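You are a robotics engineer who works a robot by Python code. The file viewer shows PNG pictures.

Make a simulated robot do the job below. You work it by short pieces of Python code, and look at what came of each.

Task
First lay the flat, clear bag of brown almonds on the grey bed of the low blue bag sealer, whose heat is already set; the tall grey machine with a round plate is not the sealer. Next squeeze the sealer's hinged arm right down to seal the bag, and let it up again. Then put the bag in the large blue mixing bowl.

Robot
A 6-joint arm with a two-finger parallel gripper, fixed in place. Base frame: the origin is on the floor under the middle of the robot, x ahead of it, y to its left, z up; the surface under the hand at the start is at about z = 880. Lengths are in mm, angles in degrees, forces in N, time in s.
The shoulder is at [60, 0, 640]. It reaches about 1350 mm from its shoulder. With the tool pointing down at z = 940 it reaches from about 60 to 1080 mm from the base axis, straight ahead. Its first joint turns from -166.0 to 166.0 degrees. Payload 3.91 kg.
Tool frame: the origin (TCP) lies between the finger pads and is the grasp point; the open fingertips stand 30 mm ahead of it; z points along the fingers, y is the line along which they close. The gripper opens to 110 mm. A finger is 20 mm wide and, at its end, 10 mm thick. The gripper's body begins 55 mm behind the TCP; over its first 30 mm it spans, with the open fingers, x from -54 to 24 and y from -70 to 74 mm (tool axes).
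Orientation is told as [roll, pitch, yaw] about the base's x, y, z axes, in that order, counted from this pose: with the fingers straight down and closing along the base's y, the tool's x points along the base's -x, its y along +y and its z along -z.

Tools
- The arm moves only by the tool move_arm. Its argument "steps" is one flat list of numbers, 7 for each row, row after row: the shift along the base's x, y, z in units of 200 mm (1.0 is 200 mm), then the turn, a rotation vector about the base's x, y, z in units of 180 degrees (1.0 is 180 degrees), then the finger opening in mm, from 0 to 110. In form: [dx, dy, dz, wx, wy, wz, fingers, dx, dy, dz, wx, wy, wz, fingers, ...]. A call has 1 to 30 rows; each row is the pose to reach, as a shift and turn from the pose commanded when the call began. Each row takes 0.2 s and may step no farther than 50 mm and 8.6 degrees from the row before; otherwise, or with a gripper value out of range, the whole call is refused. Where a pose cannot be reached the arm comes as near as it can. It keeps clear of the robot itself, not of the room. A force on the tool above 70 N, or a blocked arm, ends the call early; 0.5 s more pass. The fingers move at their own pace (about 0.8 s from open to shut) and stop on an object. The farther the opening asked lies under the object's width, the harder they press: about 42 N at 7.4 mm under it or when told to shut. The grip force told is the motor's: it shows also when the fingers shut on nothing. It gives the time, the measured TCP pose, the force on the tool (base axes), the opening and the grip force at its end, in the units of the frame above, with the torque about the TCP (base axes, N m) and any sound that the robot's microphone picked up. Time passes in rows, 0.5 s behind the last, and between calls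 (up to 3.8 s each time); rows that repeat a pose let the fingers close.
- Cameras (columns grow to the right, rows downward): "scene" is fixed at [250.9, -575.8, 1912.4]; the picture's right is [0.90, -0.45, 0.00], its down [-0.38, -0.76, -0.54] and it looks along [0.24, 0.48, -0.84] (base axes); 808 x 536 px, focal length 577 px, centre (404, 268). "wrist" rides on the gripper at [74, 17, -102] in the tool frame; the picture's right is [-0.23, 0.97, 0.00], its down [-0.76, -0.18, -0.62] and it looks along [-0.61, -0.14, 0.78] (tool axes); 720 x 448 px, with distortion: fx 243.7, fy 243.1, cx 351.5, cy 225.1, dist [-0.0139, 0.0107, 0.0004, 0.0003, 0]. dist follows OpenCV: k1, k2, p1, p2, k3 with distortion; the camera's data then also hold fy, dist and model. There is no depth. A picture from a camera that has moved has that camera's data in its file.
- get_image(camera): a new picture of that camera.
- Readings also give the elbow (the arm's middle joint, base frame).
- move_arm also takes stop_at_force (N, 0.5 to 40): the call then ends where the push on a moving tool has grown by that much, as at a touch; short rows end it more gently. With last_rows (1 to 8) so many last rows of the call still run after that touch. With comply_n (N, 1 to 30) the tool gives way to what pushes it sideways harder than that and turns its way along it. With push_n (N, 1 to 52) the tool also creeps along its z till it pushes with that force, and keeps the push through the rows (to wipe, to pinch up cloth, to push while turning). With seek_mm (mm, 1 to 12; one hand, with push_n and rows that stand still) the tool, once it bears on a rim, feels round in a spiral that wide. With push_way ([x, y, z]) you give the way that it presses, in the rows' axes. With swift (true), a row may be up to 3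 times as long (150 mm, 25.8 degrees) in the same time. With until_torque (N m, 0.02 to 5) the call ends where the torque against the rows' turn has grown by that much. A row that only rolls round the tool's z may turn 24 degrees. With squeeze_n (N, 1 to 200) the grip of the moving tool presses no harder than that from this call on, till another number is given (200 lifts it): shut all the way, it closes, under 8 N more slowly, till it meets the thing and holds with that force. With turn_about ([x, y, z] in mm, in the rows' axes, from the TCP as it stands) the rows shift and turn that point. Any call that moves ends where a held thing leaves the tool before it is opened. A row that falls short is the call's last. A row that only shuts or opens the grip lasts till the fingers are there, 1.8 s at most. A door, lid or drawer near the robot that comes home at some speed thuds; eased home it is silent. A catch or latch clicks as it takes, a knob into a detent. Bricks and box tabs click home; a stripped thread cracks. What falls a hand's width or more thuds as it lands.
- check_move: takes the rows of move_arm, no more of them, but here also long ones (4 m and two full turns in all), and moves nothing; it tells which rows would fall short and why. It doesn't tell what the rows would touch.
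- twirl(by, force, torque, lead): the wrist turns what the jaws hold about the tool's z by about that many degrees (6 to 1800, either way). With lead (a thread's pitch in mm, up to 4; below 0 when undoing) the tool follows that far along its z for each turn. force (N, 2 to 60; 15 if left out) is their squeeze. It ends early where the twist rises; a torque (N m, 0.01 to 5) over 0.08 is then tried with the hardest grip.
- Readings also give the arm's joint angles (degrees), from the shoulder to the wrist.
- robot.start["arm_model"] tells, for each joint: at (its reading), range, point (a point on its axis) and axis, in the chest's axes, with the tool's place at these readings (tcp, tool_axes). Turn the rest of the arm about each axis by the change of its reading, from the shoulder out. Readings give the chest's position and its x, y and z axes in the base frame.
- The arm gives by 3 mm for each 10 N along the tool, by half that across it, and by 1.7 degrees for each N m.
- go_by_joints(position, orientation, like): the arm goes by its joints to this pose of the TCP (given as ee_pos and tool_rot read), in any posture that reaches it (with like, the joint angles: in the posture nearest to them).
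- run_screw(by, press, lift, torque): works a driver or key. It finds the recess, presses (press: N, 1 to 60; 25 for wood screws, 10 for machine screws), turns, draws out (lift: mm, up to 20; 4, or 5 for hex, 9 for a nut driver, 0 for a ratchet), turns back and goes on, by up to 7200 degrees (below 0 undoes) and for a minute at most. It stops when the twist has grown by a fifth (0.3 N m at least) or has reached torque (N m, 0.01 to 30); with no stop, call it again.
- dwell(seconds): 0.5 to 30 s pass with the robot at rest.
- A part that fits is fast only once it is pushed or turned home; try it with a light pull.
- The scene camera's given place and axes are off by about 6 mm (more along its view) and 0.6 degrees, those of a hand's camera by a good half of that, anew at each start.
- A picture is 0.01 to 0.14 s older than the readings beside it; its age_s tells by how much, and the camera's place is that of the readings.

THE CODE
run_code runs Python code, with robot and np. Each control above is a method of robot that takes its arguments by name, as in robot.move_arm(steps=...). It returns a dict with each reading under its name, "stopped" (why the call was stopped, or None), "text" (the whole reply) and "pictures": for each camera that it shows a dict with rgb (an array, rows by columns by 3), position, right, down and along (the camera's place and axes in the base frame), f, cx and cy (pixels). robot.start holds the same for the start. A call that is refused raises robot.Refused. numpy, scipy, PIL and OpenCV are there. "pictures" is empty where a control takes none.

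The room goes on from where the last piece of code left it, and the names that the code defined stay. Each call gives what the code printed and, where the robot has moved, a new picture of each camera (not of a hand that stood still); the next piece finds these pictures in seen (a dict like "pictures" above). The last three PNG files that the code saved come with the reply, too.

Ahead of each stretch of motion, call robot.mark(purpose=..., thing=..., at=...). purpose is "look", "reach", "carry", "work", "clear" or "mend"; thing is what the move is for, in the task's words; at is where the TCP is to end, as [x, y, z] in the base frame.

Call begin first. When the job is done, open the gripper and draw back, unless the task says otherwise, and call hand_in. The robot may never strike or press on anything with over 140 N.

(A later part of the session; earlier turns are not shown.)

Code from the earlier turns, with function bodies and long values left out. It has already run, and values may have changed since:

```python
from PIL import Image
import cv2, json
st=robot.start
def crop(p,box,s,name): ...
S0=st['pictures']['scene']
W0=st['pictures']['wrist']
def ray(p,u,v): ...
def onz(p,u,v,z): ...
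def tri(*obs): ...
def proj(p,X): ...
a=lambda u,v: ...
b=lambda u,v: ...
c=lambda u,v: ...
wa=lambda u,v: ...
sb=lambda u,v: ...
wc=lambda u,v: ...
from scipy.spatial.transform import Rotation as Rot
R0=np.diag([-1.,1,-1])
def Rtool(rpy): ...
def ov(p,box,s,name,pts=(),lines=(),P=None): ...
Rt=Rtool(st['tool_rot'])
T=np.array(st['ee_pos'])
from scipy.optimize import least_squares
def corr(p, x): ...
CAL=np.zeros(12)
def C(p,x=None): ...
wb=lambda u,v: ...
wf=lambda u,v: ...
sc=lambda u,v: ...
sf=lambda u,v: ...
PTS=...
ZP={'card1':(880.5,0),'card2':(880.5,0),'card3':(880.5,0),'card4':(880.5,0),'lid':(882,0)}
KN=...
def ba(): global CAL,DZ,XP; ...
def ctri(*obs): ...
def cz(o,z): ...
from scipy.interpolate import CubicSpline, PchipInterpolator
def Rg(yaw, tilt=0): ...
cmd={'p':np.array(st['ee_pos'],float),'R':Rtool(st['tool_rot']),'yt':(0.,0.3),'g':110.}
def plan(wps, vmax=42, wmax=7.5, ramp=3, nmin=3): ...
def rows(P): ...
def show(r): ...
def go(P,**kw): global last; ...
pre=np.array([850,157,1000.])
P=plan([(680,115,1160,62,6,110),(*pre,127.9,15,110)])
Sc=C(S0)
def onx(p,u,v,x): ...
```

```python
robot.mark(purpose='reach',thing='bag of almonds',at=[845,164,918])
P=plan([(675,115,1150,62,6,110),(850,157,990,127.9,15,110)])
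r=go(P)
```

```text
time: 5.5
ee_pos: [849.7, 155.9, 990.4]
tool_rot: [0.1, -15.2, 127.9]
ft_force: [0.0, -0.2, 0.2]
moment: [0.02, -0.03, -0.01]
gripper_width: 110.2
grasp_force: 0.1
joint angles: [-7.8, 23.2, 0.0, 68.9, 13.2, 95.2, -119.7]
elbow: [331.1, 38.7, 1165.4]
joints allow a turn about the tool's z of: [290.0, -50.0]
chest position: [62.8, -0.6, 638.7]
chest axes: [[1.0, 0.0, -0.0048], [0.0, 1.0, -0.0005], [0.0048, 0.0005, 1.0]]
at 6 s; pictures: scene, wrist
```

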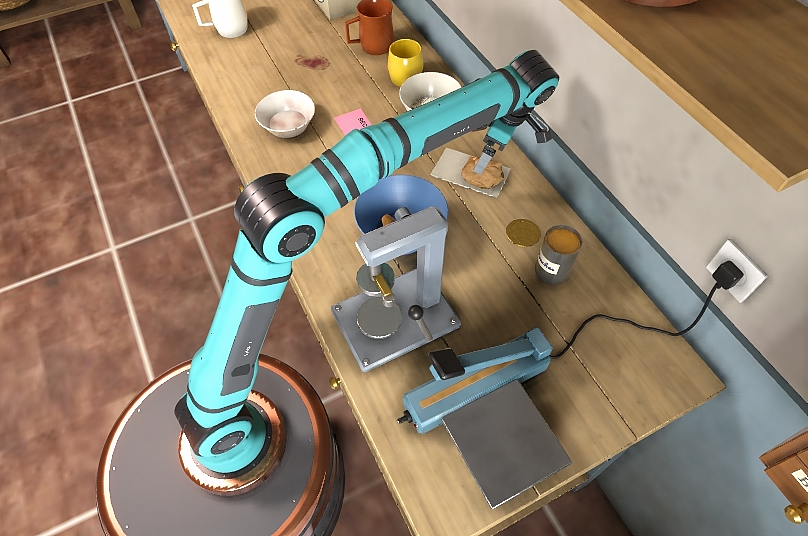

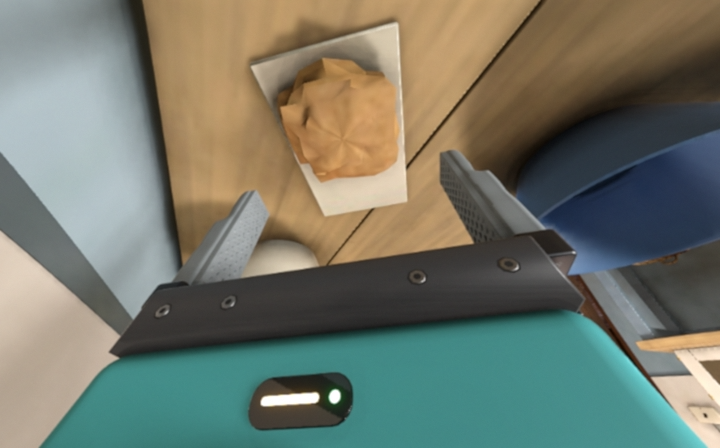

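```python
W1=seen['wrist'];S1=seen['scene'];r1=last
crop(W1,(230,10,430,230),5,'a.png')
crop(S1,(440,40,580,210),6,'b.png')
```

```text
at 6 s; pictures: a.png, b.png
```

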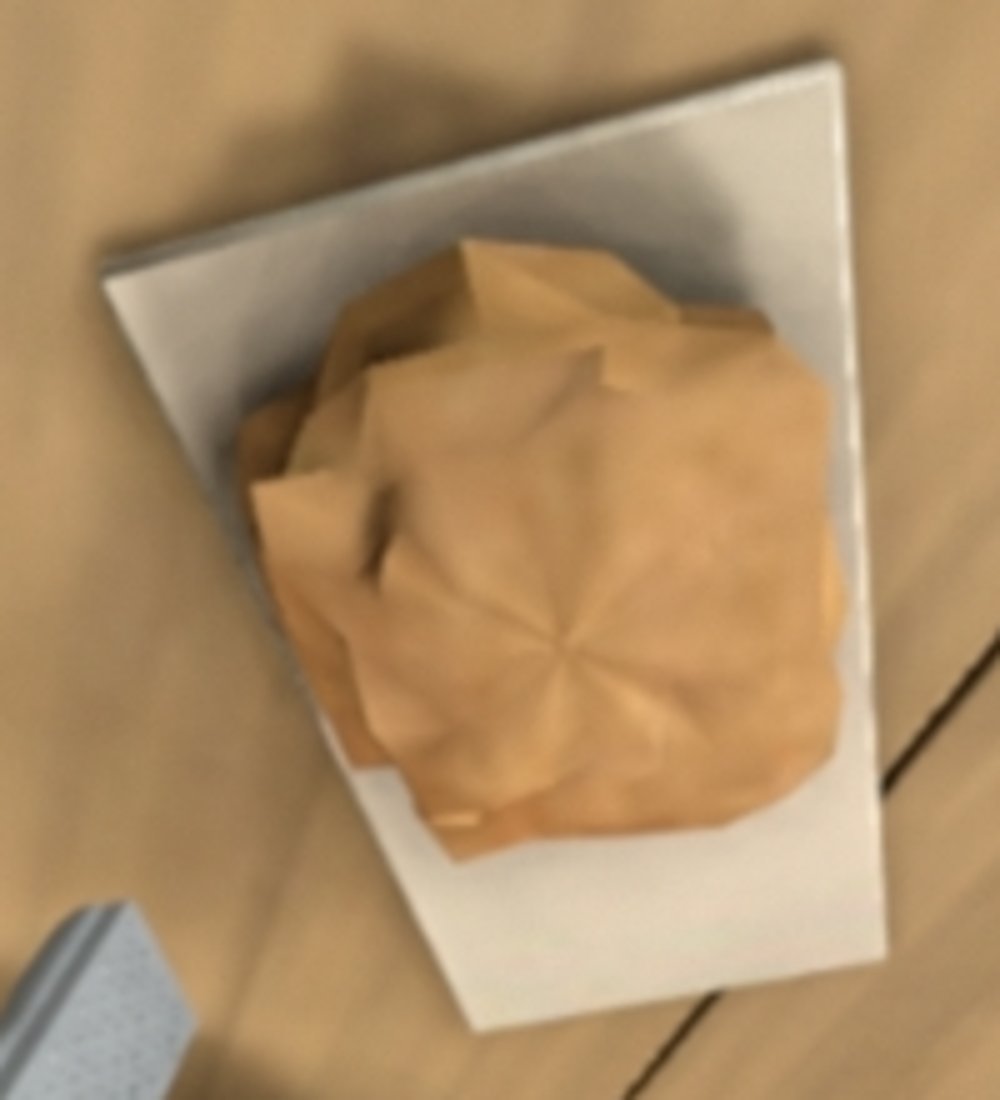

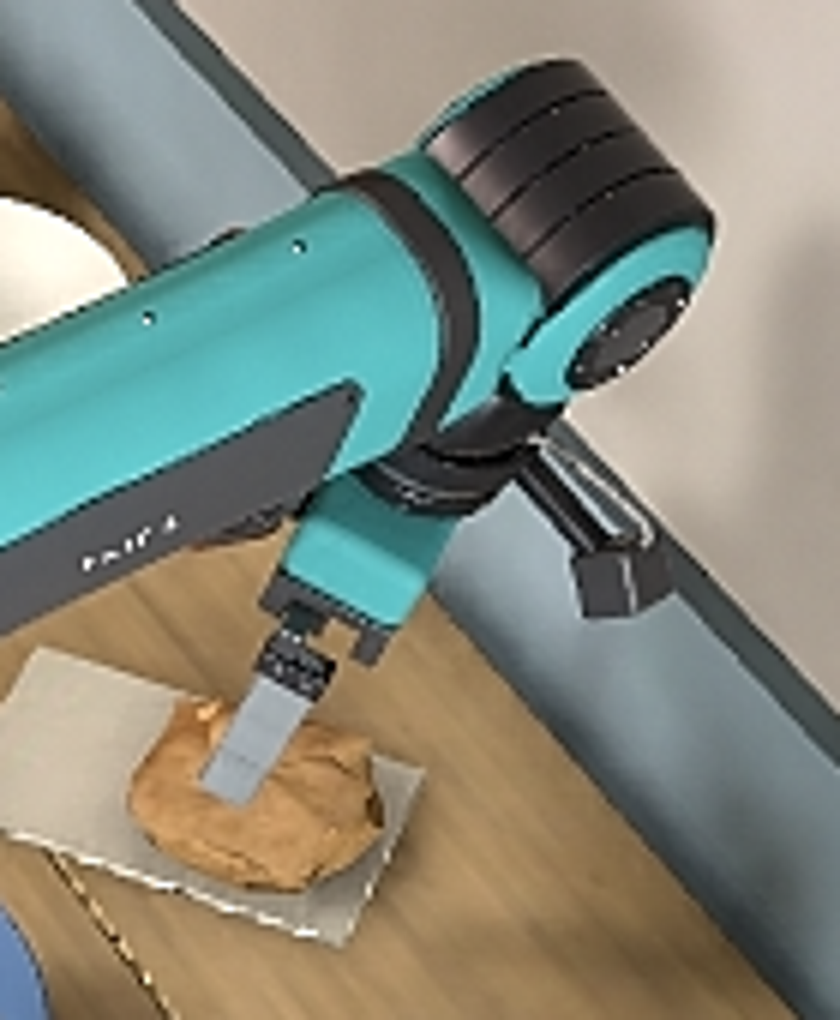

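```python
w1=lambda u,v:(W1,230+u/5,10+v/5)
s1=lambda u,v:(S1,440+u/6,40+v/6)
PTS['bagML'].append(w1(886,958));PTS['bagBL'].append(w1(838,66));PTS['bagBR'].append(w1(103,283))
PTS['bagMR']=[a(330,202),w1(475,1033)];PTS['lump'].append(w1(562,648))
PTS['spike']=[a(826,342),w1(252,484),c(452,708)]
def TP(r,x): return np.array(r['ee_pos'])+Rtool(r['tool_rot'])@np.array(x,float)
print(proj(C(S1),[TP(r1,[10,65,30]),TP(r1,[-10,65,30]),TP(r1,[10,55,30]),TP(r1,[-10,55,30])]),s1(243,803)[1:],s1(200,790)[1:])
ba()
Bc=(XP['bagBL']+XP['bagBR'])/2;Mc=(XP['bagML']+XP['bagMR'])/2
u=(Mc-Bc);Lb=np.linalg.norm(u);u/=Lb;u[2]=0;v=np.array([-u[1],u[0],0])
print(Bc,Mc,Lb,np.degrees(np.arctan2(u[1],u[0])),np.linalg.norm(XP['bagBL']-XP['bagBR']),np.linalg.norm(XP['bagML']-XP['bagMR']))
bf=lambda X:np.array([(X-Bc)@u,(X-Bc)@v,X[2]])
print('lump',bf(XP['lump']),'spike',bf(XP['spike']))
for z in (892,900):
    print(z,[bf(cz(w1(*q),z))[:2].round().tolist() for q in [(462,240),(770,318),(830,390),(845,600),(835,755),(730,825),(460,862),(355,768),(270,590),(238,430)]])
```

```text
[[480.6 175.5]
 [472.7 171.1]
 [482.2 172.4]
 [474.3 168.1]] (480.5, 173.83333333333334) (473.3333333333333, 171.66666666666666)
cal [4.39, -3.09, -3.71, 0.49, 0.22, 1.16, 5.49, 0.69, 0.96, 0.01, -0.23, -0.38] table dz -0.5 cost 13.2
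card1 [611.7 513.  880. ] [[-0.0, -0.1], [-0.0, -0.0]]
card2 [688.7 514.3 880. ] [[-0.3, -0.3], [-0.2, 0.0]]
card3 [686.9 385.3 880. ] [[0.2, -0.1], [-0.0, -0.1]]
card4 [611.7 385.3 880. ] [[0.0, 0.2], [0.1, 0.1]]
bagML [734.7 223.8 883.1] [[0.1, 0.3], [0.2, 0.1], [0.0, 0.1]]
bagBL [837.5  90.3 883.3] [[-0.0, -0.3], [0.4, -0.3], [0.1, -0.1]]
bagBR [914.6 149.  887.5] [[-0.1, -0.1], [-0.4, -0.2], [-0.1, 0.0]]
lump [843.9 162.3 909.3] [[0.2, -0.2], [-0.1, -0.2], [-0.0, 0.0]]
lid [835.3 -20.5 881.5] [[-0.3, 0.2], [0.0, 0.4]]
can [ 836.1 -130.3  987.1] [[-0.3, 0.3], [0.1, 0.5]]
bed1 [ 458.  -314.5  927.7] [[0.0, -0.0], [0.0, -0.0]]
bed2 [ 456.5 -481.7  929.9] [[-0.1, 0.0], [-0.0, 0.1]]
bed3 [ 613.6 -482.5  930.1] [[0.3, -0.2], [-0.0, -0.5]]
strip1 [ 438.2 -285.   930.1] [[0.4, -0.1], [0.0, -0.3]]
hinge1 [ 668.2 -302.3  957.8] [[-0.4, 0.2], [0.1, 0.6]]
hinge2 [ 694.1 -303.2  958.4] [[-0.0, 0.0], [0.0, 0.0]]
dot [ 473.7  -70.6 1170.1] [[-0.1, 0.0], [-0.0, 0.0]]
bagMR [813.8 282.4 884.7] [[-0.0, -0.0], [0.0, -0.0]]
spike [891.2 157.8 905.8] [[0.2, 0.7], [-0.1, 0.2], [-0.3, -0.0]]
[[0.6, -0.4], [0.0, -0.9], [0.4, -0.6], [0.0, -0.8], [1.6, 0.1], [1.8, 1.3], [-0.4, -1.3], [0.0, -1.5]]
[876.1 119.6 885.4] [774.3 253.1 883.9] 167.89469991613123 127.3228508045221 96.96869998040331 98.4087597755687
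lump [ 53.5  -0.3 909.3] spike [ 21.2 -35.2 905.8]
892 [[5.0, -1.0], [23.0, 37.0], [34.0, 44.0], [67.0, 44.0], [99.0, 40.0], [111.0, 19.0], [106.0, -33.0], [80.0, -45.0], [44.0, -44.0], [20.0, -38.0]]
900 [[2.0, 0.0], [19.0, 36.0], [30.0, 43.0], [62.0, 43.0], [92.0, 39.0], [103.0, 19.0], [99.0, -31.0], [74.0, -42.0], [39.0, -41.0], [16.0, -36.0]]
at 6 s; pictures: none, as the robot has not moved
```

```python
def sync(r=None):
    r=r or last
    cmd['p']=np.array(r['ee_pos'],float)
sync()
g=Bc+50*u;g[2]=918.5
robot.mark(purpose='reach',thing='bag of almonds',at=g.round(1).tolist())
r=go(plan([(*g,127.4,15,110)],vmax=22,ramp=2))
if not r['stopped'] and abs(r['ft_force'][2])<3:
    r=go([(*g,127.4,15,0)],squeeze_n=20)
```

```text
time: 7.2
ee_pos: [843.2, 158.6, 917.3]
tool_rot: [0.3, -15.3, 127.3]
ft_force: [-0.1, 0.0, -0.1]
moment: [-0.01, -0.02, -0.02]
gripper_width: 110.2
grasp_force: 0.0
joint angles: [-8.1, 22.8, 0.0, 76.9, 13.3, 87.8, -120.7]
elbow: [326.4, 38.6, 1171.0]
joints allow a turn about the tool's z of: [290.0, -50.0]
chest position: [62.8, -0.5, 638.7]
chest axes: [[1.0, 0.0, -0.0048], [0.0, 1.0, -0.0006], [0.0048, 0.0006, 1.0]]
time: 10.6
ee_pos: [844.9, 159.9, 921.0]
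tool_rot: [-0.4, -15.0, 127.6]
ft_force: [1.9, 0.1, 5.5]
mean force: [0.12, 0.04, 3.17]
moment: [0.32, -0.27, -0.04]
gripper_width: 69.6
grasp_force: 16.2
joint angles: [-8.1, 22.7, 0.0, 76.8, 13.3, 87.3, -120.9]
elbow: [331.9, 38.3, 1168.1]
joints allow a turn about the tool's z of: [290.0, -50.0]
chest position: [62.6, -0.6, 638.7]
chest axes: [[1.0, 0.0, -0.0045], [0.0, 1.0, -0.0004], [0.0045, 0.0004, 1.0]]
at 11 s; pictures: scene, wrist
```

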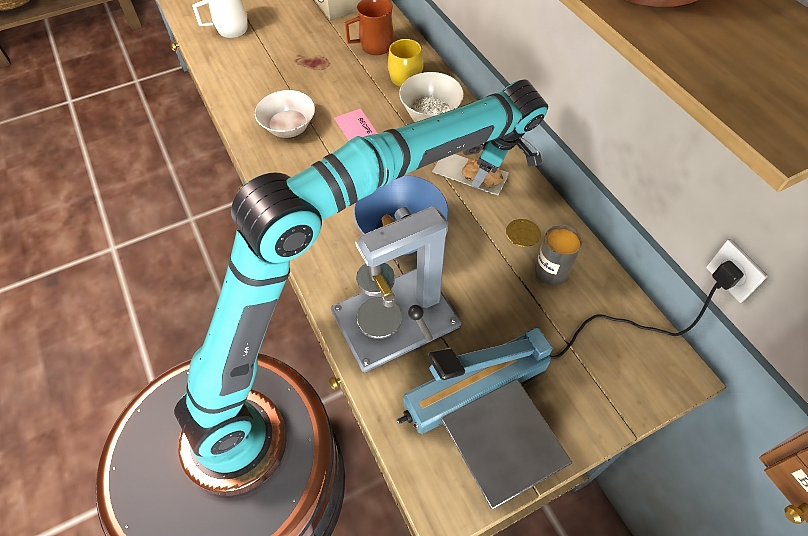

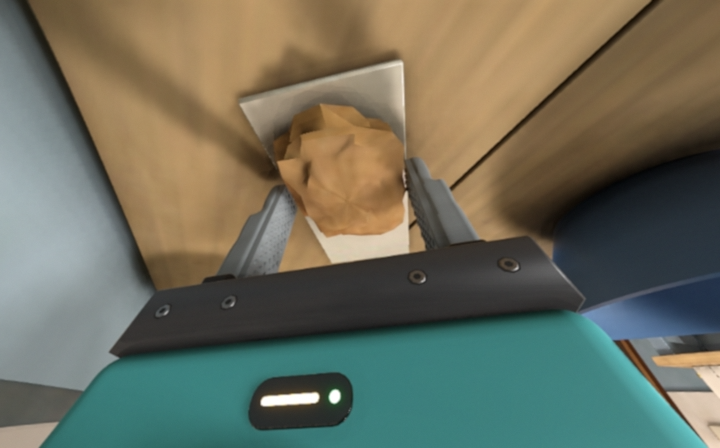

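```python
W2=seen['wrist'];S2=seen['scene'];r2=last
q=robot.get_image(camera='wrist');print(q['text'])
W2=q['pictures']['wrist']
ov(W2,(200,40,500,290),3.8,'a.png',[XP[k] for k in ['bagML','bagMR','bagBL','bagBR','lump','spike']]+[TP(r2,[x,y,30]) for x in(-10,10) for y in(-35,35)],P=C(W2))
ov(S2,(420,110,560,210),8,'b.png',[XP[k] for k in ['bagML','bagMR','bagBL','bagBR','lump','spike']],P=C(S2))
```

```text
taken
at 11 s; pictures: a.png, b.png
```

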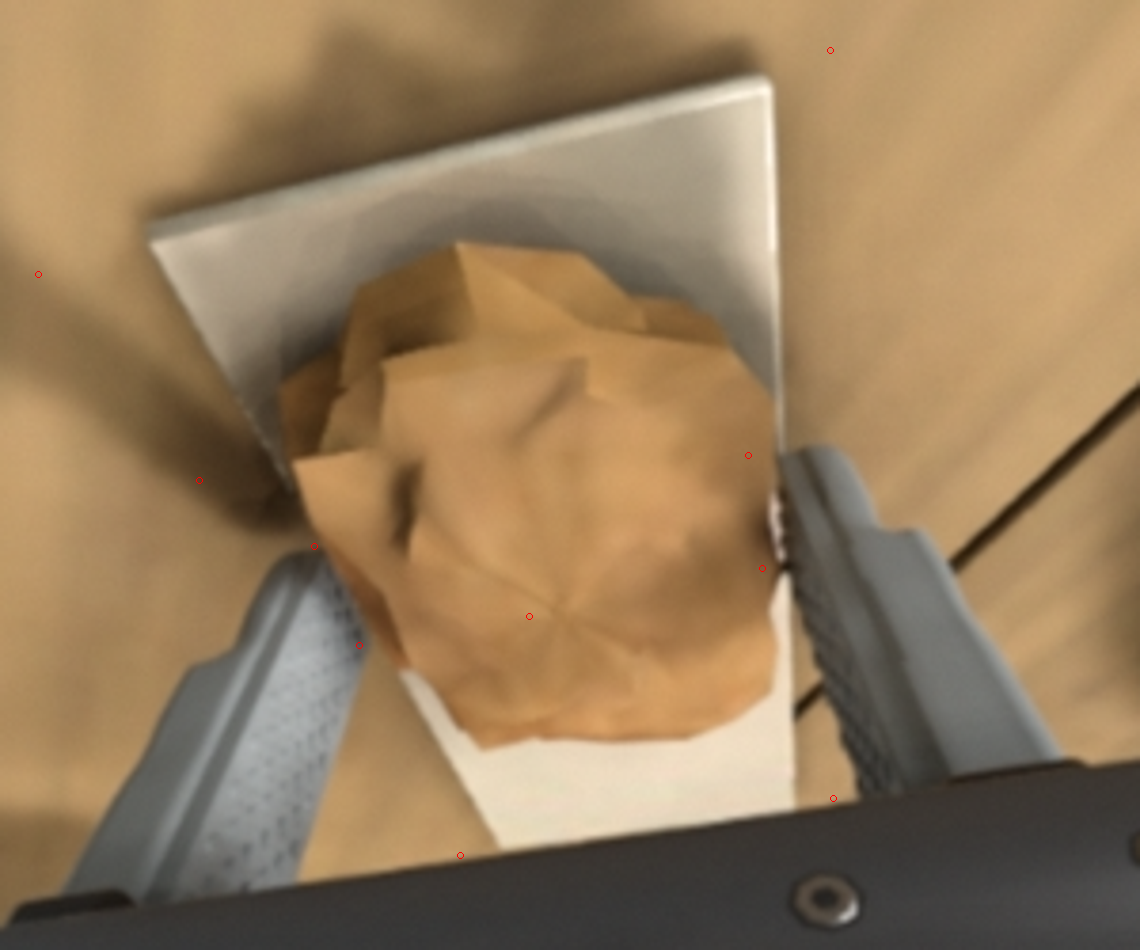

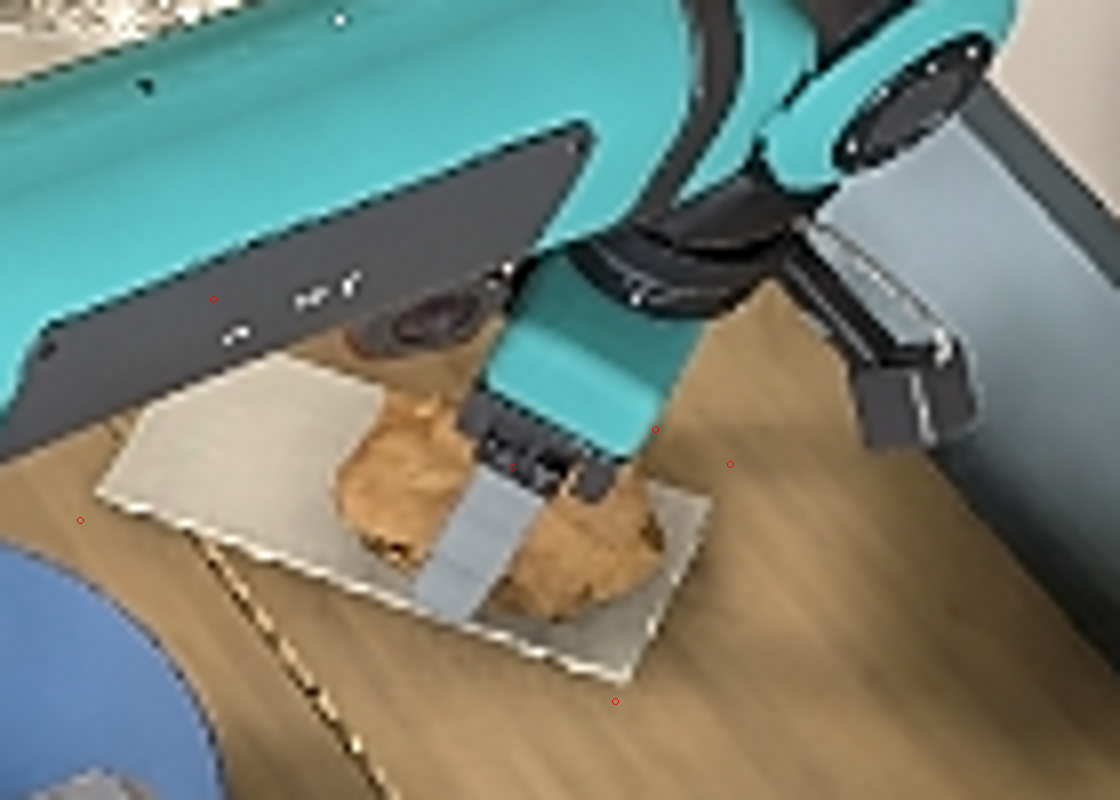

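```python
def ony(p,u,v,y):
    o,d=ray(p,u,v); return o+d*(y-o[1])/d[1]
Sc=C(S0)
tf=lambda r,X:Rtool(r['tool_rot']).T@(np.array(X)-np.array(r['ee_pos']))
for y in (22,42,62,82,102):
    print(y,[tf(st,ony(Sc,350+q[0]/7,q[1]/7,y)) for q in [(822,70),(800,108),(690,135),(590,150),(625,285)]])
s2=lambda u,v:(S2,420+u/8,110+v/8)
def tooltri(*obs):
    L=[]
    for r,(p,uu,vv) in obs:
        q=C(p);R=Rtool(r['tool_rot']);q['position']=tf(r,q['position'])
        for k in('right','down','along'):q[k]=R.T@q[k]
        L.append((q,uu,vv))
    return tri(*L)
for yy in (0,30,60):
    o,d=ray(C(S2),*s2(425,325)[1:]);o=tf(r2,o);d=Rtool(r2['tool_rot']).T@d
    print('round',o+d*(yy-o[1])/d[1])
    o,d=ray(C(S2),*s2(900,448)[1:]);o=tf(r2,o);d=Rtool(r2['tool_rot']).T@d
    print('cam',o+d*(yy-o[1])/d[1])
for k,q in dict(s_f1=(216,543),s_f2=(197,512),s_b=(690,300),body_f1=(210,612),body_f2=(128,478)).items(): print(k,cz(b(*q),930))
print('pad',ctri(b(425,355),wa(272,440)),ctri(b(310,380),wa(5,268)),ctri(b(358,243),wa(412,392)),ctri(b(243,262),wa(155,212)))
print('arm -y side',[ony(Sc,*b(*q)[1:],-292) for q in [(425,335),(425,370),(770,252),(760,272),(283,402),(300,400)]])
print('ball',[onz(Sc,*sb(478,762)[1:],z) for z in(920,960,1000)])
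print('can',XP['can'])
```

```text
22 [array([ -71.1,  -40. , -145.3]), array([ -66.7,  -40. , -138.6]), array([ -41.9,  -40. , -140.8]), array([ -19.6,  -40. , -144.8]), array([ -28.8,  -40. , -112.1])]
42 [array([ -84.6,  -20. , -129.6]), array([ -80.1,  -20. , -122.7]), array([ -54.4,  -20. , -124.9]), array([ -31.4,  -20. , -129.1]), array([-40.8, -20. , -95.3])]
62 [array([ -98. ,    0. , -113.9]), array([ -93.4,    0. , -106.8]), array([ -66.9,    0. , -109.1]), array([ -43.2,    0. , -113.4]), array([-52.9,   0. , -78.5])]
82 [array([-111.5,   20. ,  -98.2]), array([-106.7,   20. ,  -90.8]), array([-79.4,  20. , -93.2]), array([-54.9,  20. , -97.6]), array([-65. ,  20. , -61.7])]
102 [array([-125. ,   40. ,  -82.5]), array([-120. ,   40. ,  -74.9]), array([-91.9,  40. , -77.4]), array([-66.7,  40. , -81.9]), array([-77. ,  40. , -44.9])]
round [-41.7   0.  -24.1]
cam [ 89.8   0.  -71.2]
round [-41.7  30.  -57.2]
cam [  85.5   30.  -102.7]
round [-41.7  60.  -90.2]
cam [  81.2   60.  -134.2]
s_f1 [ 437.5 -284.7  930. ]
s_f2 [ 437.  -271.7  930. ]
s_b [ 636.3 -285.1  930. ]
body_f1 [ 423.9 -305.4  930. ]
body_f2 [ 421.2 -249.2  930. ]
pad (array([ 502.1, -299.8, 1058.4]), [0.2, 0.2]) (array([ 461. , -297.8, 1081. ]), [1.1, 1.1]) (array([ 501.8, -254.7, 1055.2]), [1.7, 1.7]) (array([ 460.2, -253.3, 1081. ]), [0.5, 0.5])
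arm -y side [array([ 507.1, -292. , 1052.7]), array([ 510.1, -292. , 1020.4]), array([ 660.4, -292. ,  960.7]), array([ 659.6, -292. ,  944.3]), array([ 454.6, -292. , 1056.9]), array([ 461.1, -292. , 1051.1])]
ball [array([ 519.1, -104.5,  920. ]), array([ 508.5, -123.5,  960. ]), array([ 497.9, -142.5, 1000. ])]
can [ 836.1 -130.3  987.1]
at 11 s; pictures: none, as the robot has not moved
```

```python
def crop2(p,box,s,name,gam=0.6):
    im=Image.fromarray((255*(p['rgb']/255.)**gam).astype('uint8')).crop(box)
    im.resize((int(im.width*s),int(im.height*s)),Image.LANCZOS).save(name)
crop2(S0,(380,0,480,80),11,'a.png')
crop2(S1,(450,55,560,160),9,'b.png')
crop2(S2,(450,85,560,190),9,'c.png')
for r,p,q in [(r1,S1,(478,79)),(r1,S1,(480,129)),(r2,S2,(473,150.6))]:
    o,d=ray(C(p),*q);o=tf(r,o);d=Rtool(r['tool_rot']).T@d
    print([o+d*(yy-o[1])/d[1] for yy in(-60,-30,0,30,60,90)])
```

```text
[array([-93.4, -60. , -89.1]), array([ -91.7,  -30. , -115.3]), array([ -90. ,    0. , -141.6]), array([ -88.2,   30. , -167.9]), array([ -86.5,   60. , -194.2]), array([ -84.8,   90. , -220.5])]
[array([-39.1, -60. ,  36.5]), array([-39.1, -30. ,   6.4]), array([-39. ,   0. , -23.7]), array([-38.9,  30. , -53.8]), array([-38.9,  60. , -83.9]), array([ -38.8,   90. , -114.1])]
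[array([-42. , -60. ,  42.1]), array([-42. , -30. ,   9.1]), array([-42.,   0., -24.]), array([-41.9,  30. , -57. ]), array([-41.9,  60. , -90.1]), array([ -41.9,   90. , -123.2])]
at 11 s; pictures: a.png, b.png, c.png
```

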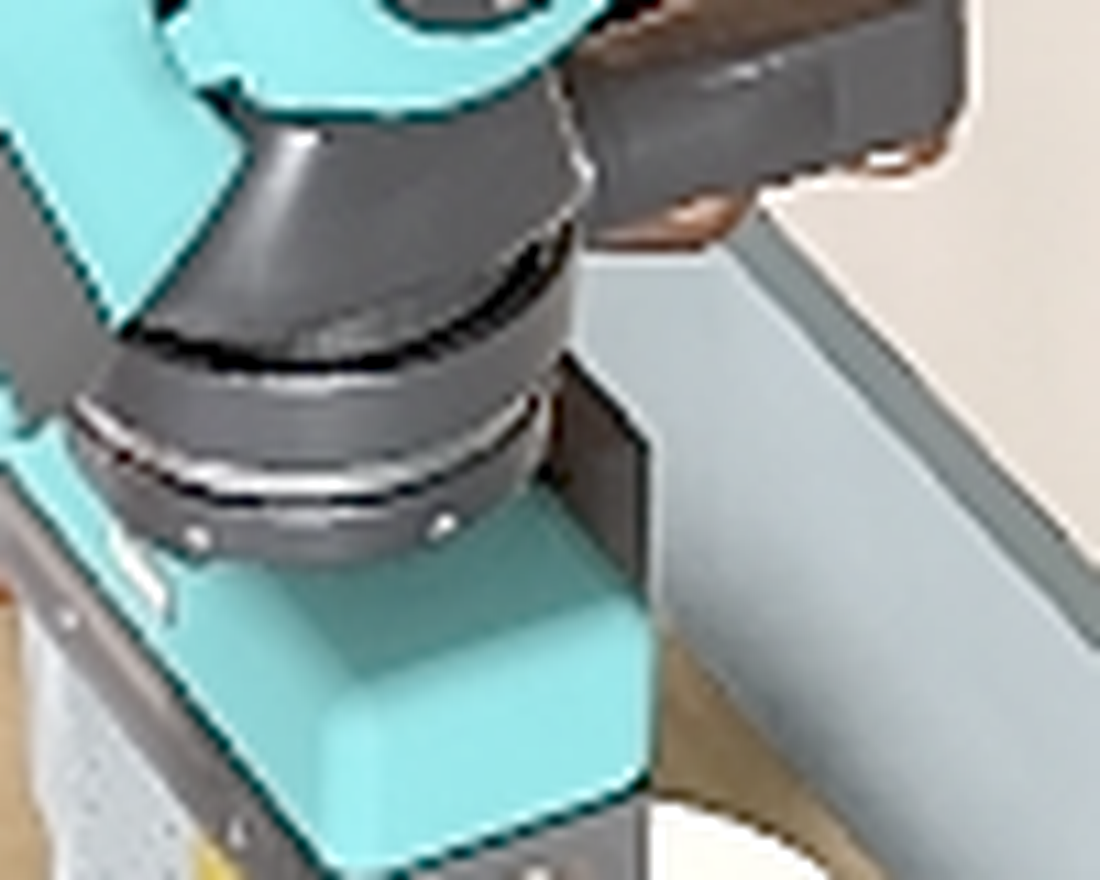

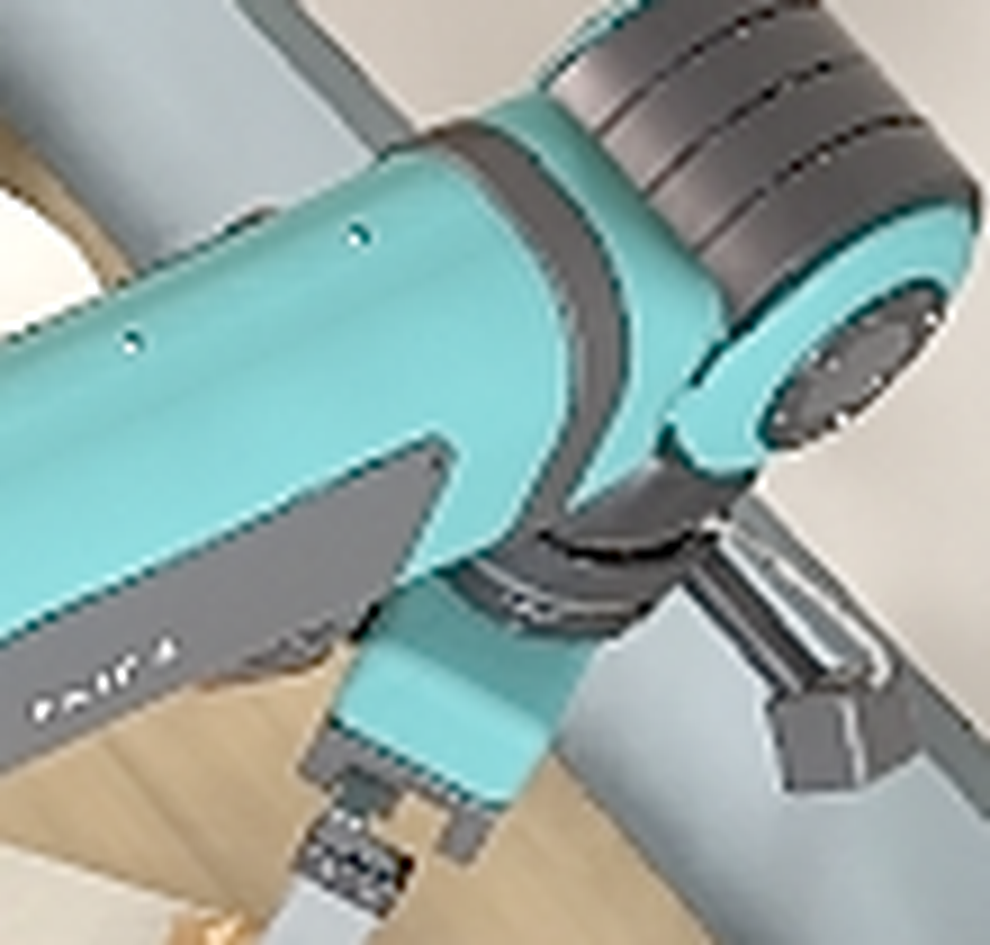

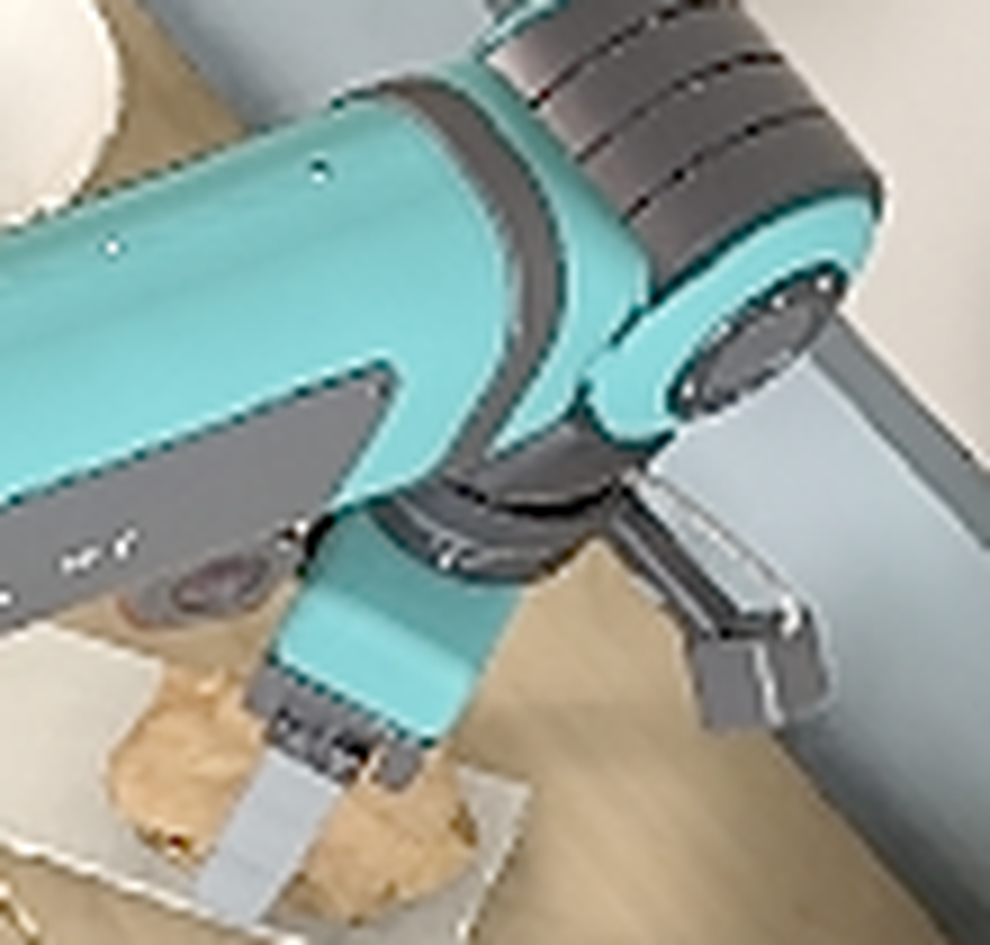

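```python
robot.mark(purpose='carry',thing='bag of almonds',at=[536,-366,966])
r=go(plan([(*(g+[-2,-2,35]),127.4,15,0),(822,140,1015,125,15,0)],vmax=30,ramp=2))
r3=last;W3=seen['wrist'] if False else last['pictures']['wrist'];S3=last['pictures']['scene']
crop(S3,(410,40,570,200),6,'a.png')
crop(W3,(200,40,500,290),3.8,'b.png')
```

```text
time: 12.1
ee_pos: [822.3, 141.3, 1015.8]
tool_rot: [0.2, -14.8, 125.3]
ft_force: [-0.5, 0.4, -2.1]
moment: [-0.05, -0.01, -0.01]
gripper_width: 66.4
grasp_force: 17.8
joint angles: [-7.1, 19.8, 0.0, 71.3, 13.0, 95.7, -117.7]
elbow: [302.0, 30.3, 1182.4]
joints allow a turn about the tool's z of: [290.0, -50.0]
chest position: [62.7, -0.6, 638.7]
chest axes: [[1.0, 0.0, -0.0047], [0.0, 1.0, -0.0005], [0.0047, 0.0005, 1.0]]
Traceback (most recent call last):
  File "code15", line 4, in <module>
    r3=last;W3=seen['wrist'] if False else last['pictures']['wrist'];S3=last['pictures']['scene']
                                           ~~~~~~~~~~~~~~~~^^^^^^^^^
KeyError: 'wrist'
at 12 s; pictures: scene, wrist
```

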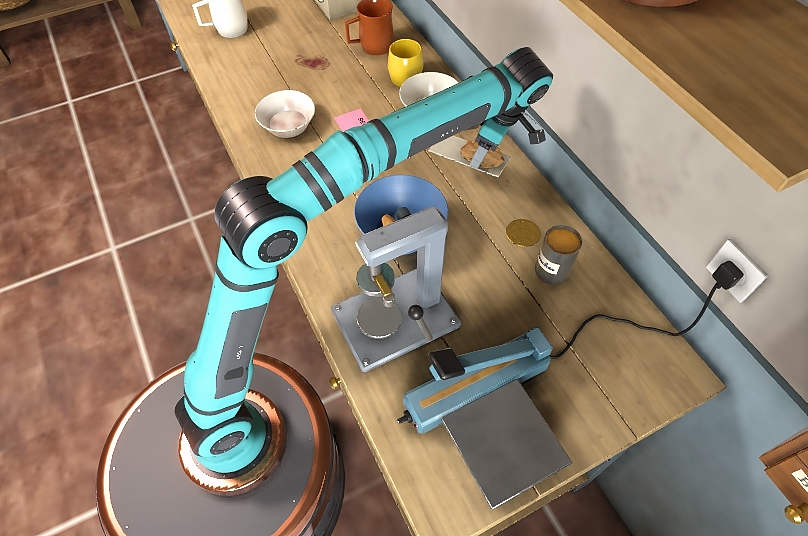

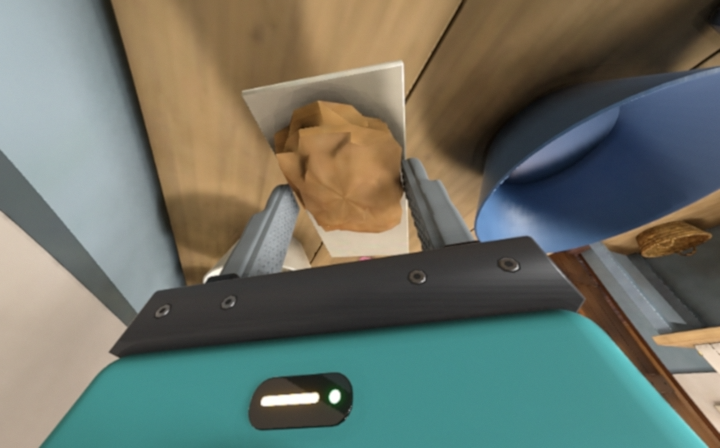

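```python
r3=last;W3=seen['wrist'];S3=seen['scene']
crop(S3,(420,115,530,195),10,'a.png')
crop(W3,(220,45,460,275),4.5,'b.png')
```

```text
at 12 s; pictures: a.png, b.png
```

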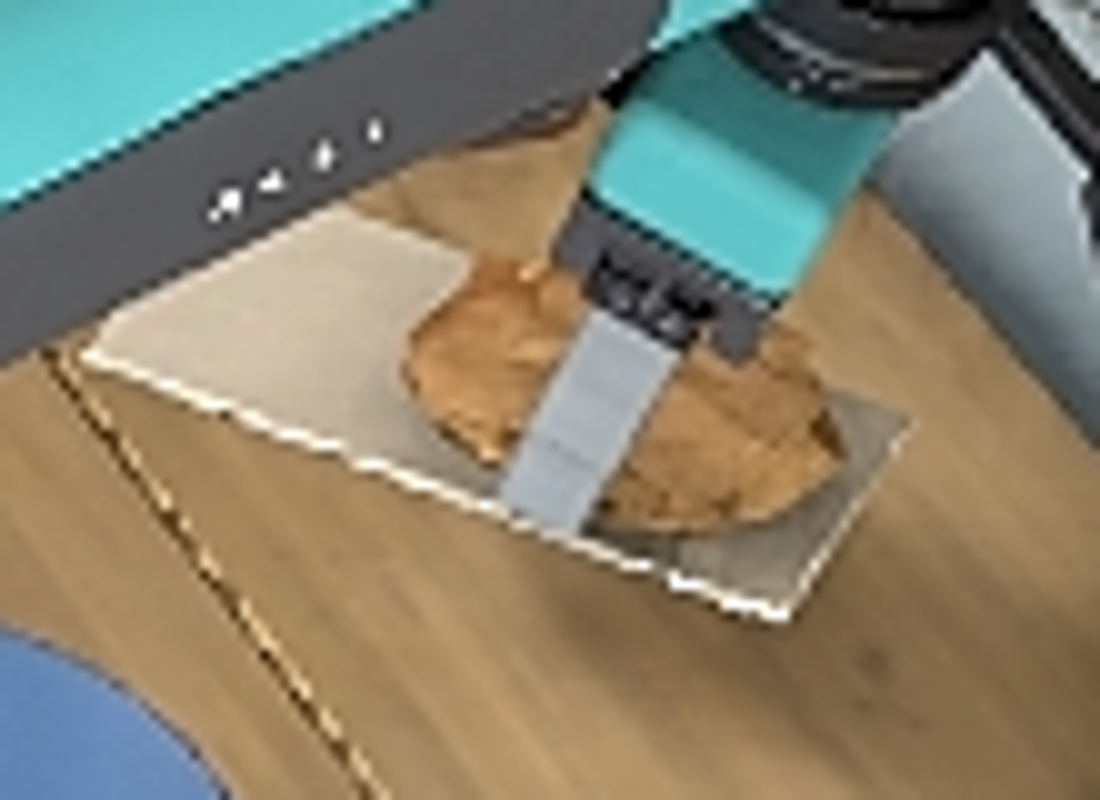

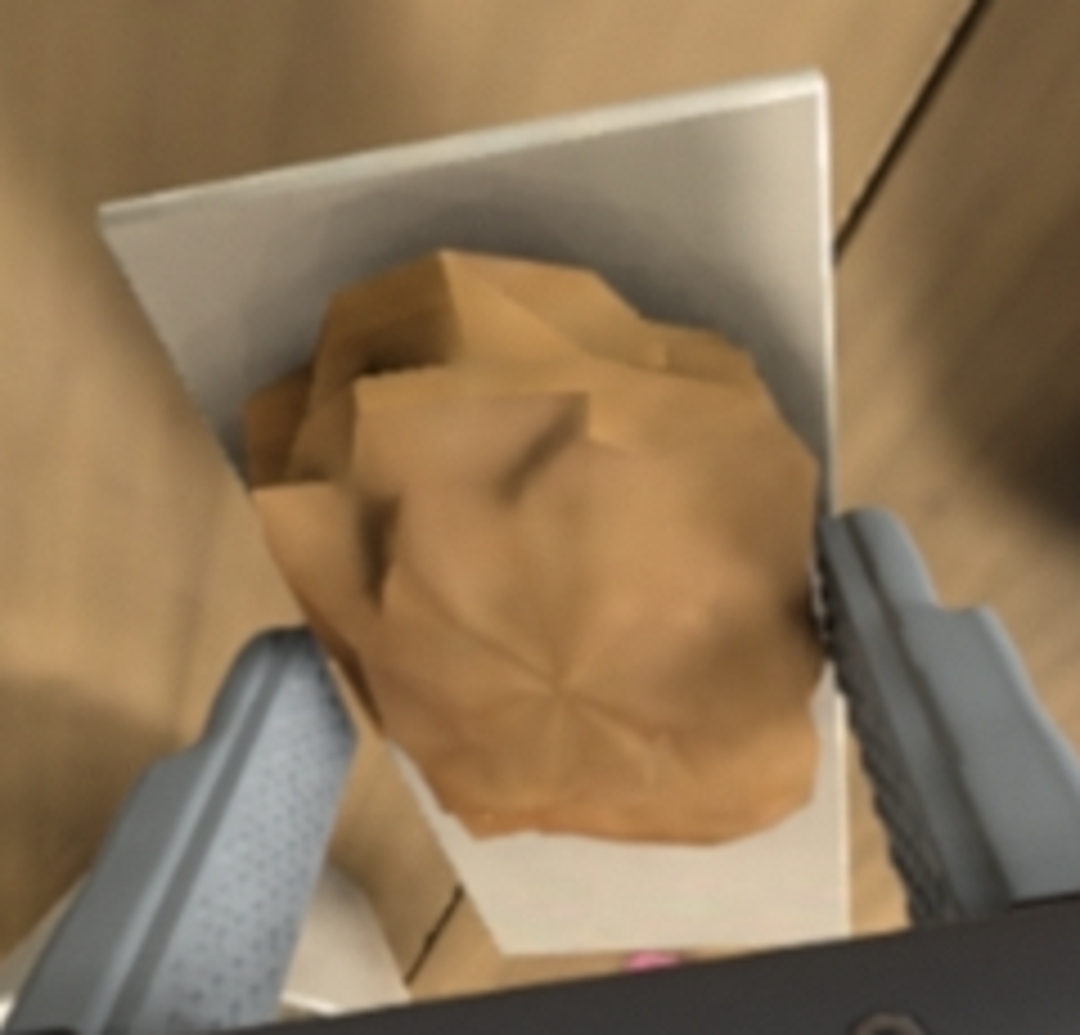

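```python
s3=lambda u,v:(S3,420+u/10,115+v/10)
w3=lambda u,v:(W3,220+u/4.5,45+v/4.5)
def hf(r,X,yaw):
    d=np.array(X)-np.array(r['ee_pos']);c_,s_=np.cos(np.radians(yaw)),np.sin(np.radians(yaw))
    return np.array([d[0]*c_+d[1]*s_,-d[0]*s_+d[1]*c_,d[2]])
for n,o in dict(BL=[s3(787,617),w3(822,82)],BR=[s3(915,418),w3(100,222)],ML=[s3(80,356),w3(851,944)]).items():
    X,e=ctri(*o);print(n,X,e,hf(r3,X,125.3))
for z in (-30,-35,-40,-45,-50): print(z,hf(r3,cz(w3(503,953),1015.8+z),125.3),hf(r3,cz(w3(851,944),1015.8+z),125.3))
print(ctri(s3(836,432),w3(442,250)))
```

```text
BL [817.2  75.6 980.6] [0.6, 0.6] [-50.7  42.1 -35.2]
BR [879.7 118.  971.6] [0.5, 0.5] [-52.2 -33.4 -44.2]
ML [721.4 215.3 979.2] [0.4, 0.4] [118.7  39.6 -36.6]
-30 [ 88.9 -29.8 -30. ] [107.4  38.5 -30. ]
-35 [ 97.3 -32.2 -35. ] [116.6  39.2 -35. ]
-40 [105.7 -34.7 -40. ] [125.8  39.8 -40. ]
-45 [114.1 -37.1 -45. ] [135.   40.5 -45. ]
-50 [122.5 -39.5 -50. ] [144.3  41.2 -50. ]
(array([846.1, 100. , 996.3]), [3.3, 3.3])
at 12 s; pictures: none, as the robot has not moved
```

```python
q=robot.dwell(seconds=0.5);print(q['text'])
W3b=robot.get_image(camera='wrist')['pictures']['wrist']
crop(W3b,(220,45,460,275),4.5,'b.png')
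def shift(A,B,box):
    f=lambda p:cv2.cvtColor(p['rgb'],cv2.COLOR_RGB2GRAY)[box[1]:box[3],box[0]:box[2]].astype('float32')
    return cv2.phaseCorrelate(f(A),f(B))
print(shift(W3,W3b,(280,95,400,230)))
```

```text
time: 12.6
ee_pos: [822.2, 141.6, 1015.8]
tool_rot: [0.2, -14.7, 125.3]
ft_force: [-0.3, -0.2, -1.0]
mean force: [0.14, 0.22, -1.25]
moment: [-0.01, -0.01, 0.03]
gripper_width: 66.5
grasp_force: 18.2
joint angles: [-7.2, 19.8, 0.0, 71.3, 12.9, 95.7, -117.7]
elbow: [302.0, 30.3, 1182.4]
chest position: [62.7, -0.6, 638.7]
chest axes: [[1.0, 0.0, -0.0047], [0.0, 1.0, -0.0005], [0.0047, 0.0005, 1.0]]
((0.009396609763236086, 0.5076114224958843), 0.9731170574235327)
at 13 s; pictures: scene, wrist, b.png
```

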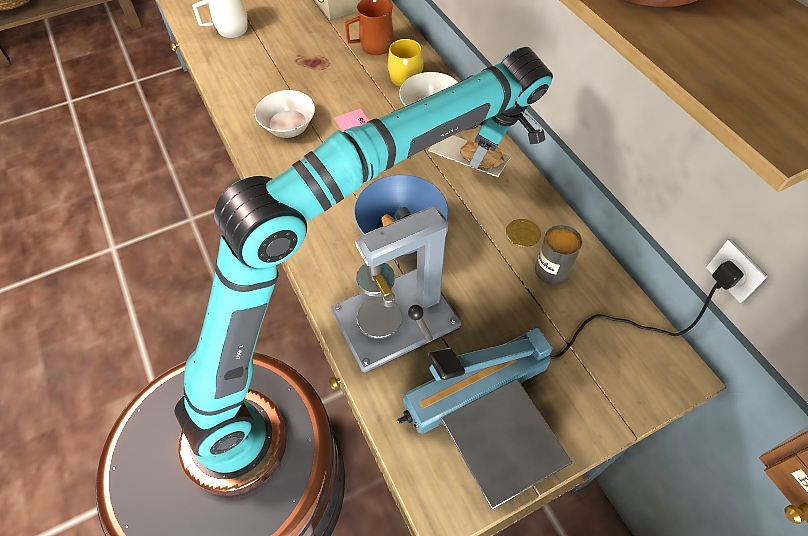

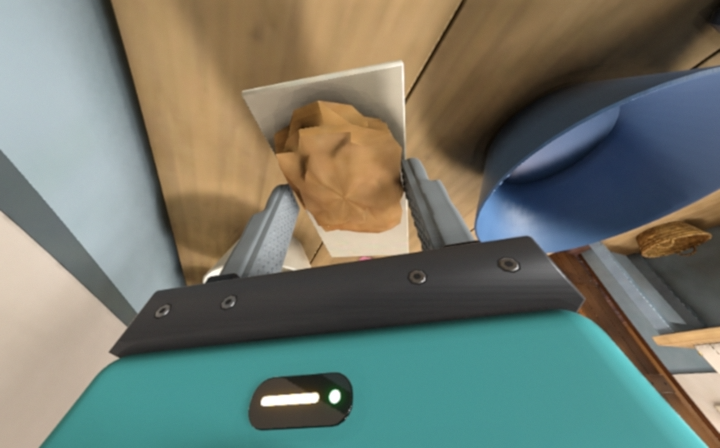

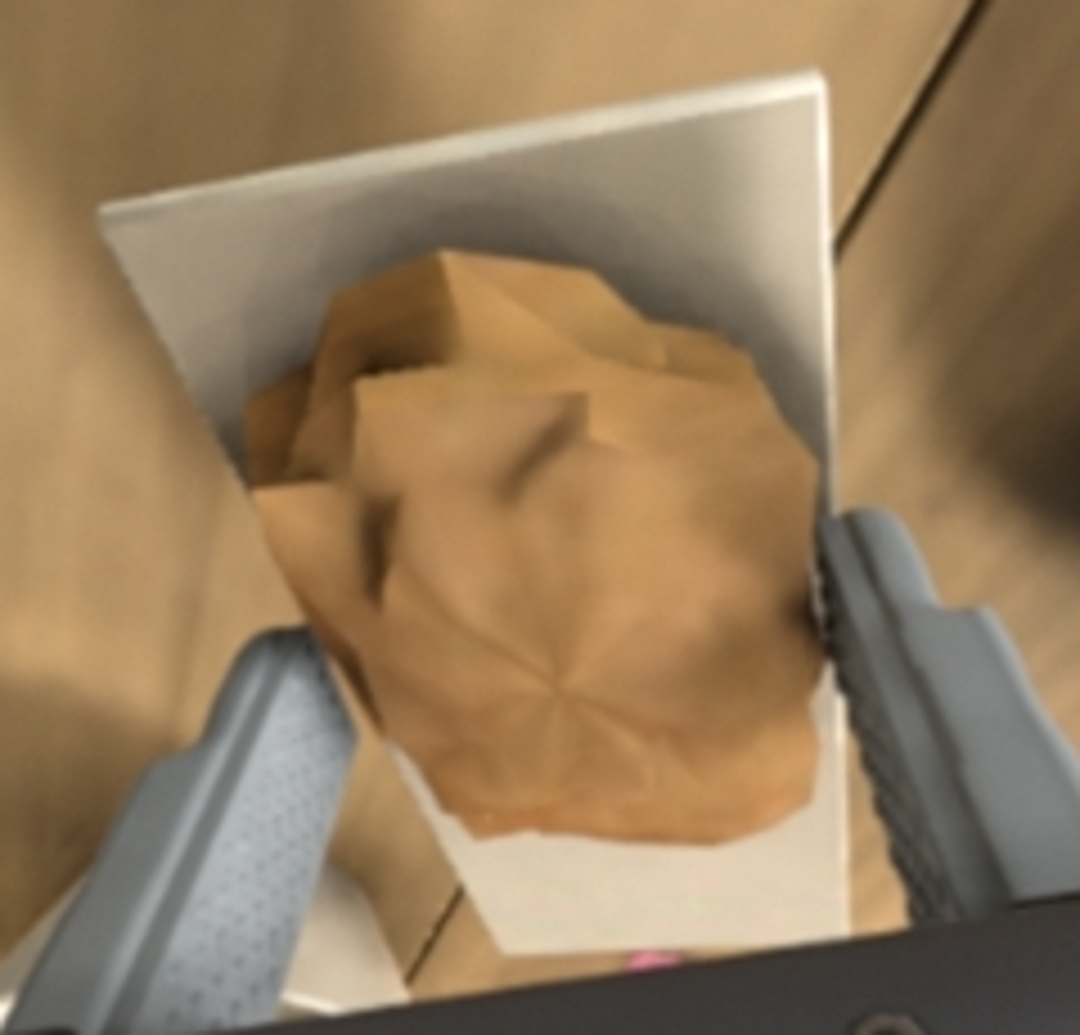

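```python
SH=np.array([60.,0,640])
def elbow(Wp):
    d=Wp-SH;r_=np.hypot(d[0],d[1]);D=np.linalg.norm(d);L1,L2=595.,549.
    a_=np.arctan2(r_,d[2])-np.arccos((L1**2+D**2-L2**2)/(2*L1*D))
    return SH+L1*np.array([np.sin(a_)*d[0]/r_,np.sin(a_)*d[1]/r_,np.cos(a_)])
print(elbow(TP(r3,[0,0,-205])),r3['elbow'])
def boxd(X,lo,hi): return np.linalg.norm(np.maximum(0,np.maximum(np.array(lo)-X,X-np.array(hi))),axis=1).min()
OBS={'tall':[([435,-112,1110],[592,-40,1172]),([535,-115,880],[595,-40,1172]),([505,-45,1035],[560,45,1140]),([440,-150,880],[520,-40,1110])],
     'sealarm':[([x-8,-300,943+(683-x)*0.577-22],[x+8,-253,943+(683-x)*0.577+(18 if x<510 else 6)]) for x in range(460,690,15)],
     'shelf':[([x,-420,1523-(x-700)*0.876],[1040,600,1700]) for x in(740,780,820,860)],
     'can':[([795,-172,880],[878,-88,990])]}
def grid(lo,hi,n=5): return np.array(np.meshgrid(*[np.linspace(l,h,n) for l,h in zip(lo,hi)])).reshape(3,-1).T
HAND=np.vstack([grid([-54,-70,-85],[24,74,-55]),grid([-30,-70,-110],[24,74,-85]),grid([-98,-45,-150],[-30,45,-100]),grid([40,0,-130],[95,35,-82],3),grid([-10,-50,-55],[10,50,30],3)])
def clear(P,bag=None):
    out={}
    for i,w in enumerate(P):
        R=Rg(w[3],w[4]);Wp=w[:3]-205*R[:,2];E=elbow(Wp)
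        parts={'fore':(np.linspace(E,Wp,25),58),'wrist':(np.linspace(Wp,w[:3]-120*R[:,2],6),50),'hand':(w[:3]+HAND@R.T,0)}
        if bag is not None: parts['bag']=(w[:3]+bag@R.T,0)
        for pn,(X,rad) in parts.items():
            for on,B in OBS.items():
                d=min(boxd(X,*q) for q in B)-rad
                if d<out.get((pn,on),(70,))[0]: out[(pn,on)]=(round(d),i)
    return out
Rl=Rg(0,15)
BAG=np.vstack([grid([-53,-42,-50],[120,45,-36],6),grid([-48,-38,-40],[55,40,-8],4)])@Rl
P=plan([(745,88,1140,118,15,0),(668,-50,1222,108,15,0),(610,-250,1215,98,15,0),(552,-420,1150,91,15,0),(536,-452,1060,90,15,0),(536,-440,1008,90,15,0)],vmax=44,ramp=4)
print(len(P));print(P[:,:4]);print(clear(P,BAG))
print(robot.check_move(steps=rows(P))['text'])
```

```text
[ 309.5   31.1 1179.3] [302.0, 30.3, 1182.4]
25
[[ 819.5  139.3 1019.6  124.8]
 [ 811.9  136.8 1033.5  124.2]
 [ 799.2  131.  1056.1  123.2]
 [ 781.2  119.7 1086.7  121.6]
 [ 760.1  102.4 1119.4  119.6]
 [ 738.3   80.7 1148.7  117.3]
 [ 718.7   53.5 1175.   114.9]
 [ 700.9   22.2 1197.6  112.7]
 [ 683.8  -12.8 1214.8  110.3]
 [ 667.5  -51.2 1222.   107.9]
 [ 653.6  -91.5 1221.6  105.6]
 [ 641.9 -132.4 1220.6  103.5]
 [ 631.1 -173.6 1219.1  101.5]
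 [ 620.3 -214.7 1217.1   99.6]
 [ 608.3 -255.5 1214.6   97.8]
 [ 595.5 -295.6 1208.2   96. ]
 [ 582.8 -334.8 1197.5   94.3]
 [ 570.  -372.5 1182.5   92.8]
 [ 557.3 -407.4 1161.7   91.4]
 [ 545.9 -432.9 1130.1   90.6]
 [ 538.3 -447.6 1090.9   90.1]
 [ 536.  -451.8 1054.2   90. ]
 [ 536.  -447.2 1028.    90. ]
 [ 536.  -442.  1012.9   90. ]
 [ 536.  -440.  1008.    90. ]]
{('fore', 'tall'): (-2, 0), ('fore', 'shelf'): (24, 7), ('wrist', 'shelf'): (32, 7), ('hand', 'tall'): (21, 10), ('bag', 'tall'): (0, 11), ('bag', 'sealarm'): (15, 19)}
every row is in reach
at 13 s; pictures: scene, wrist
```

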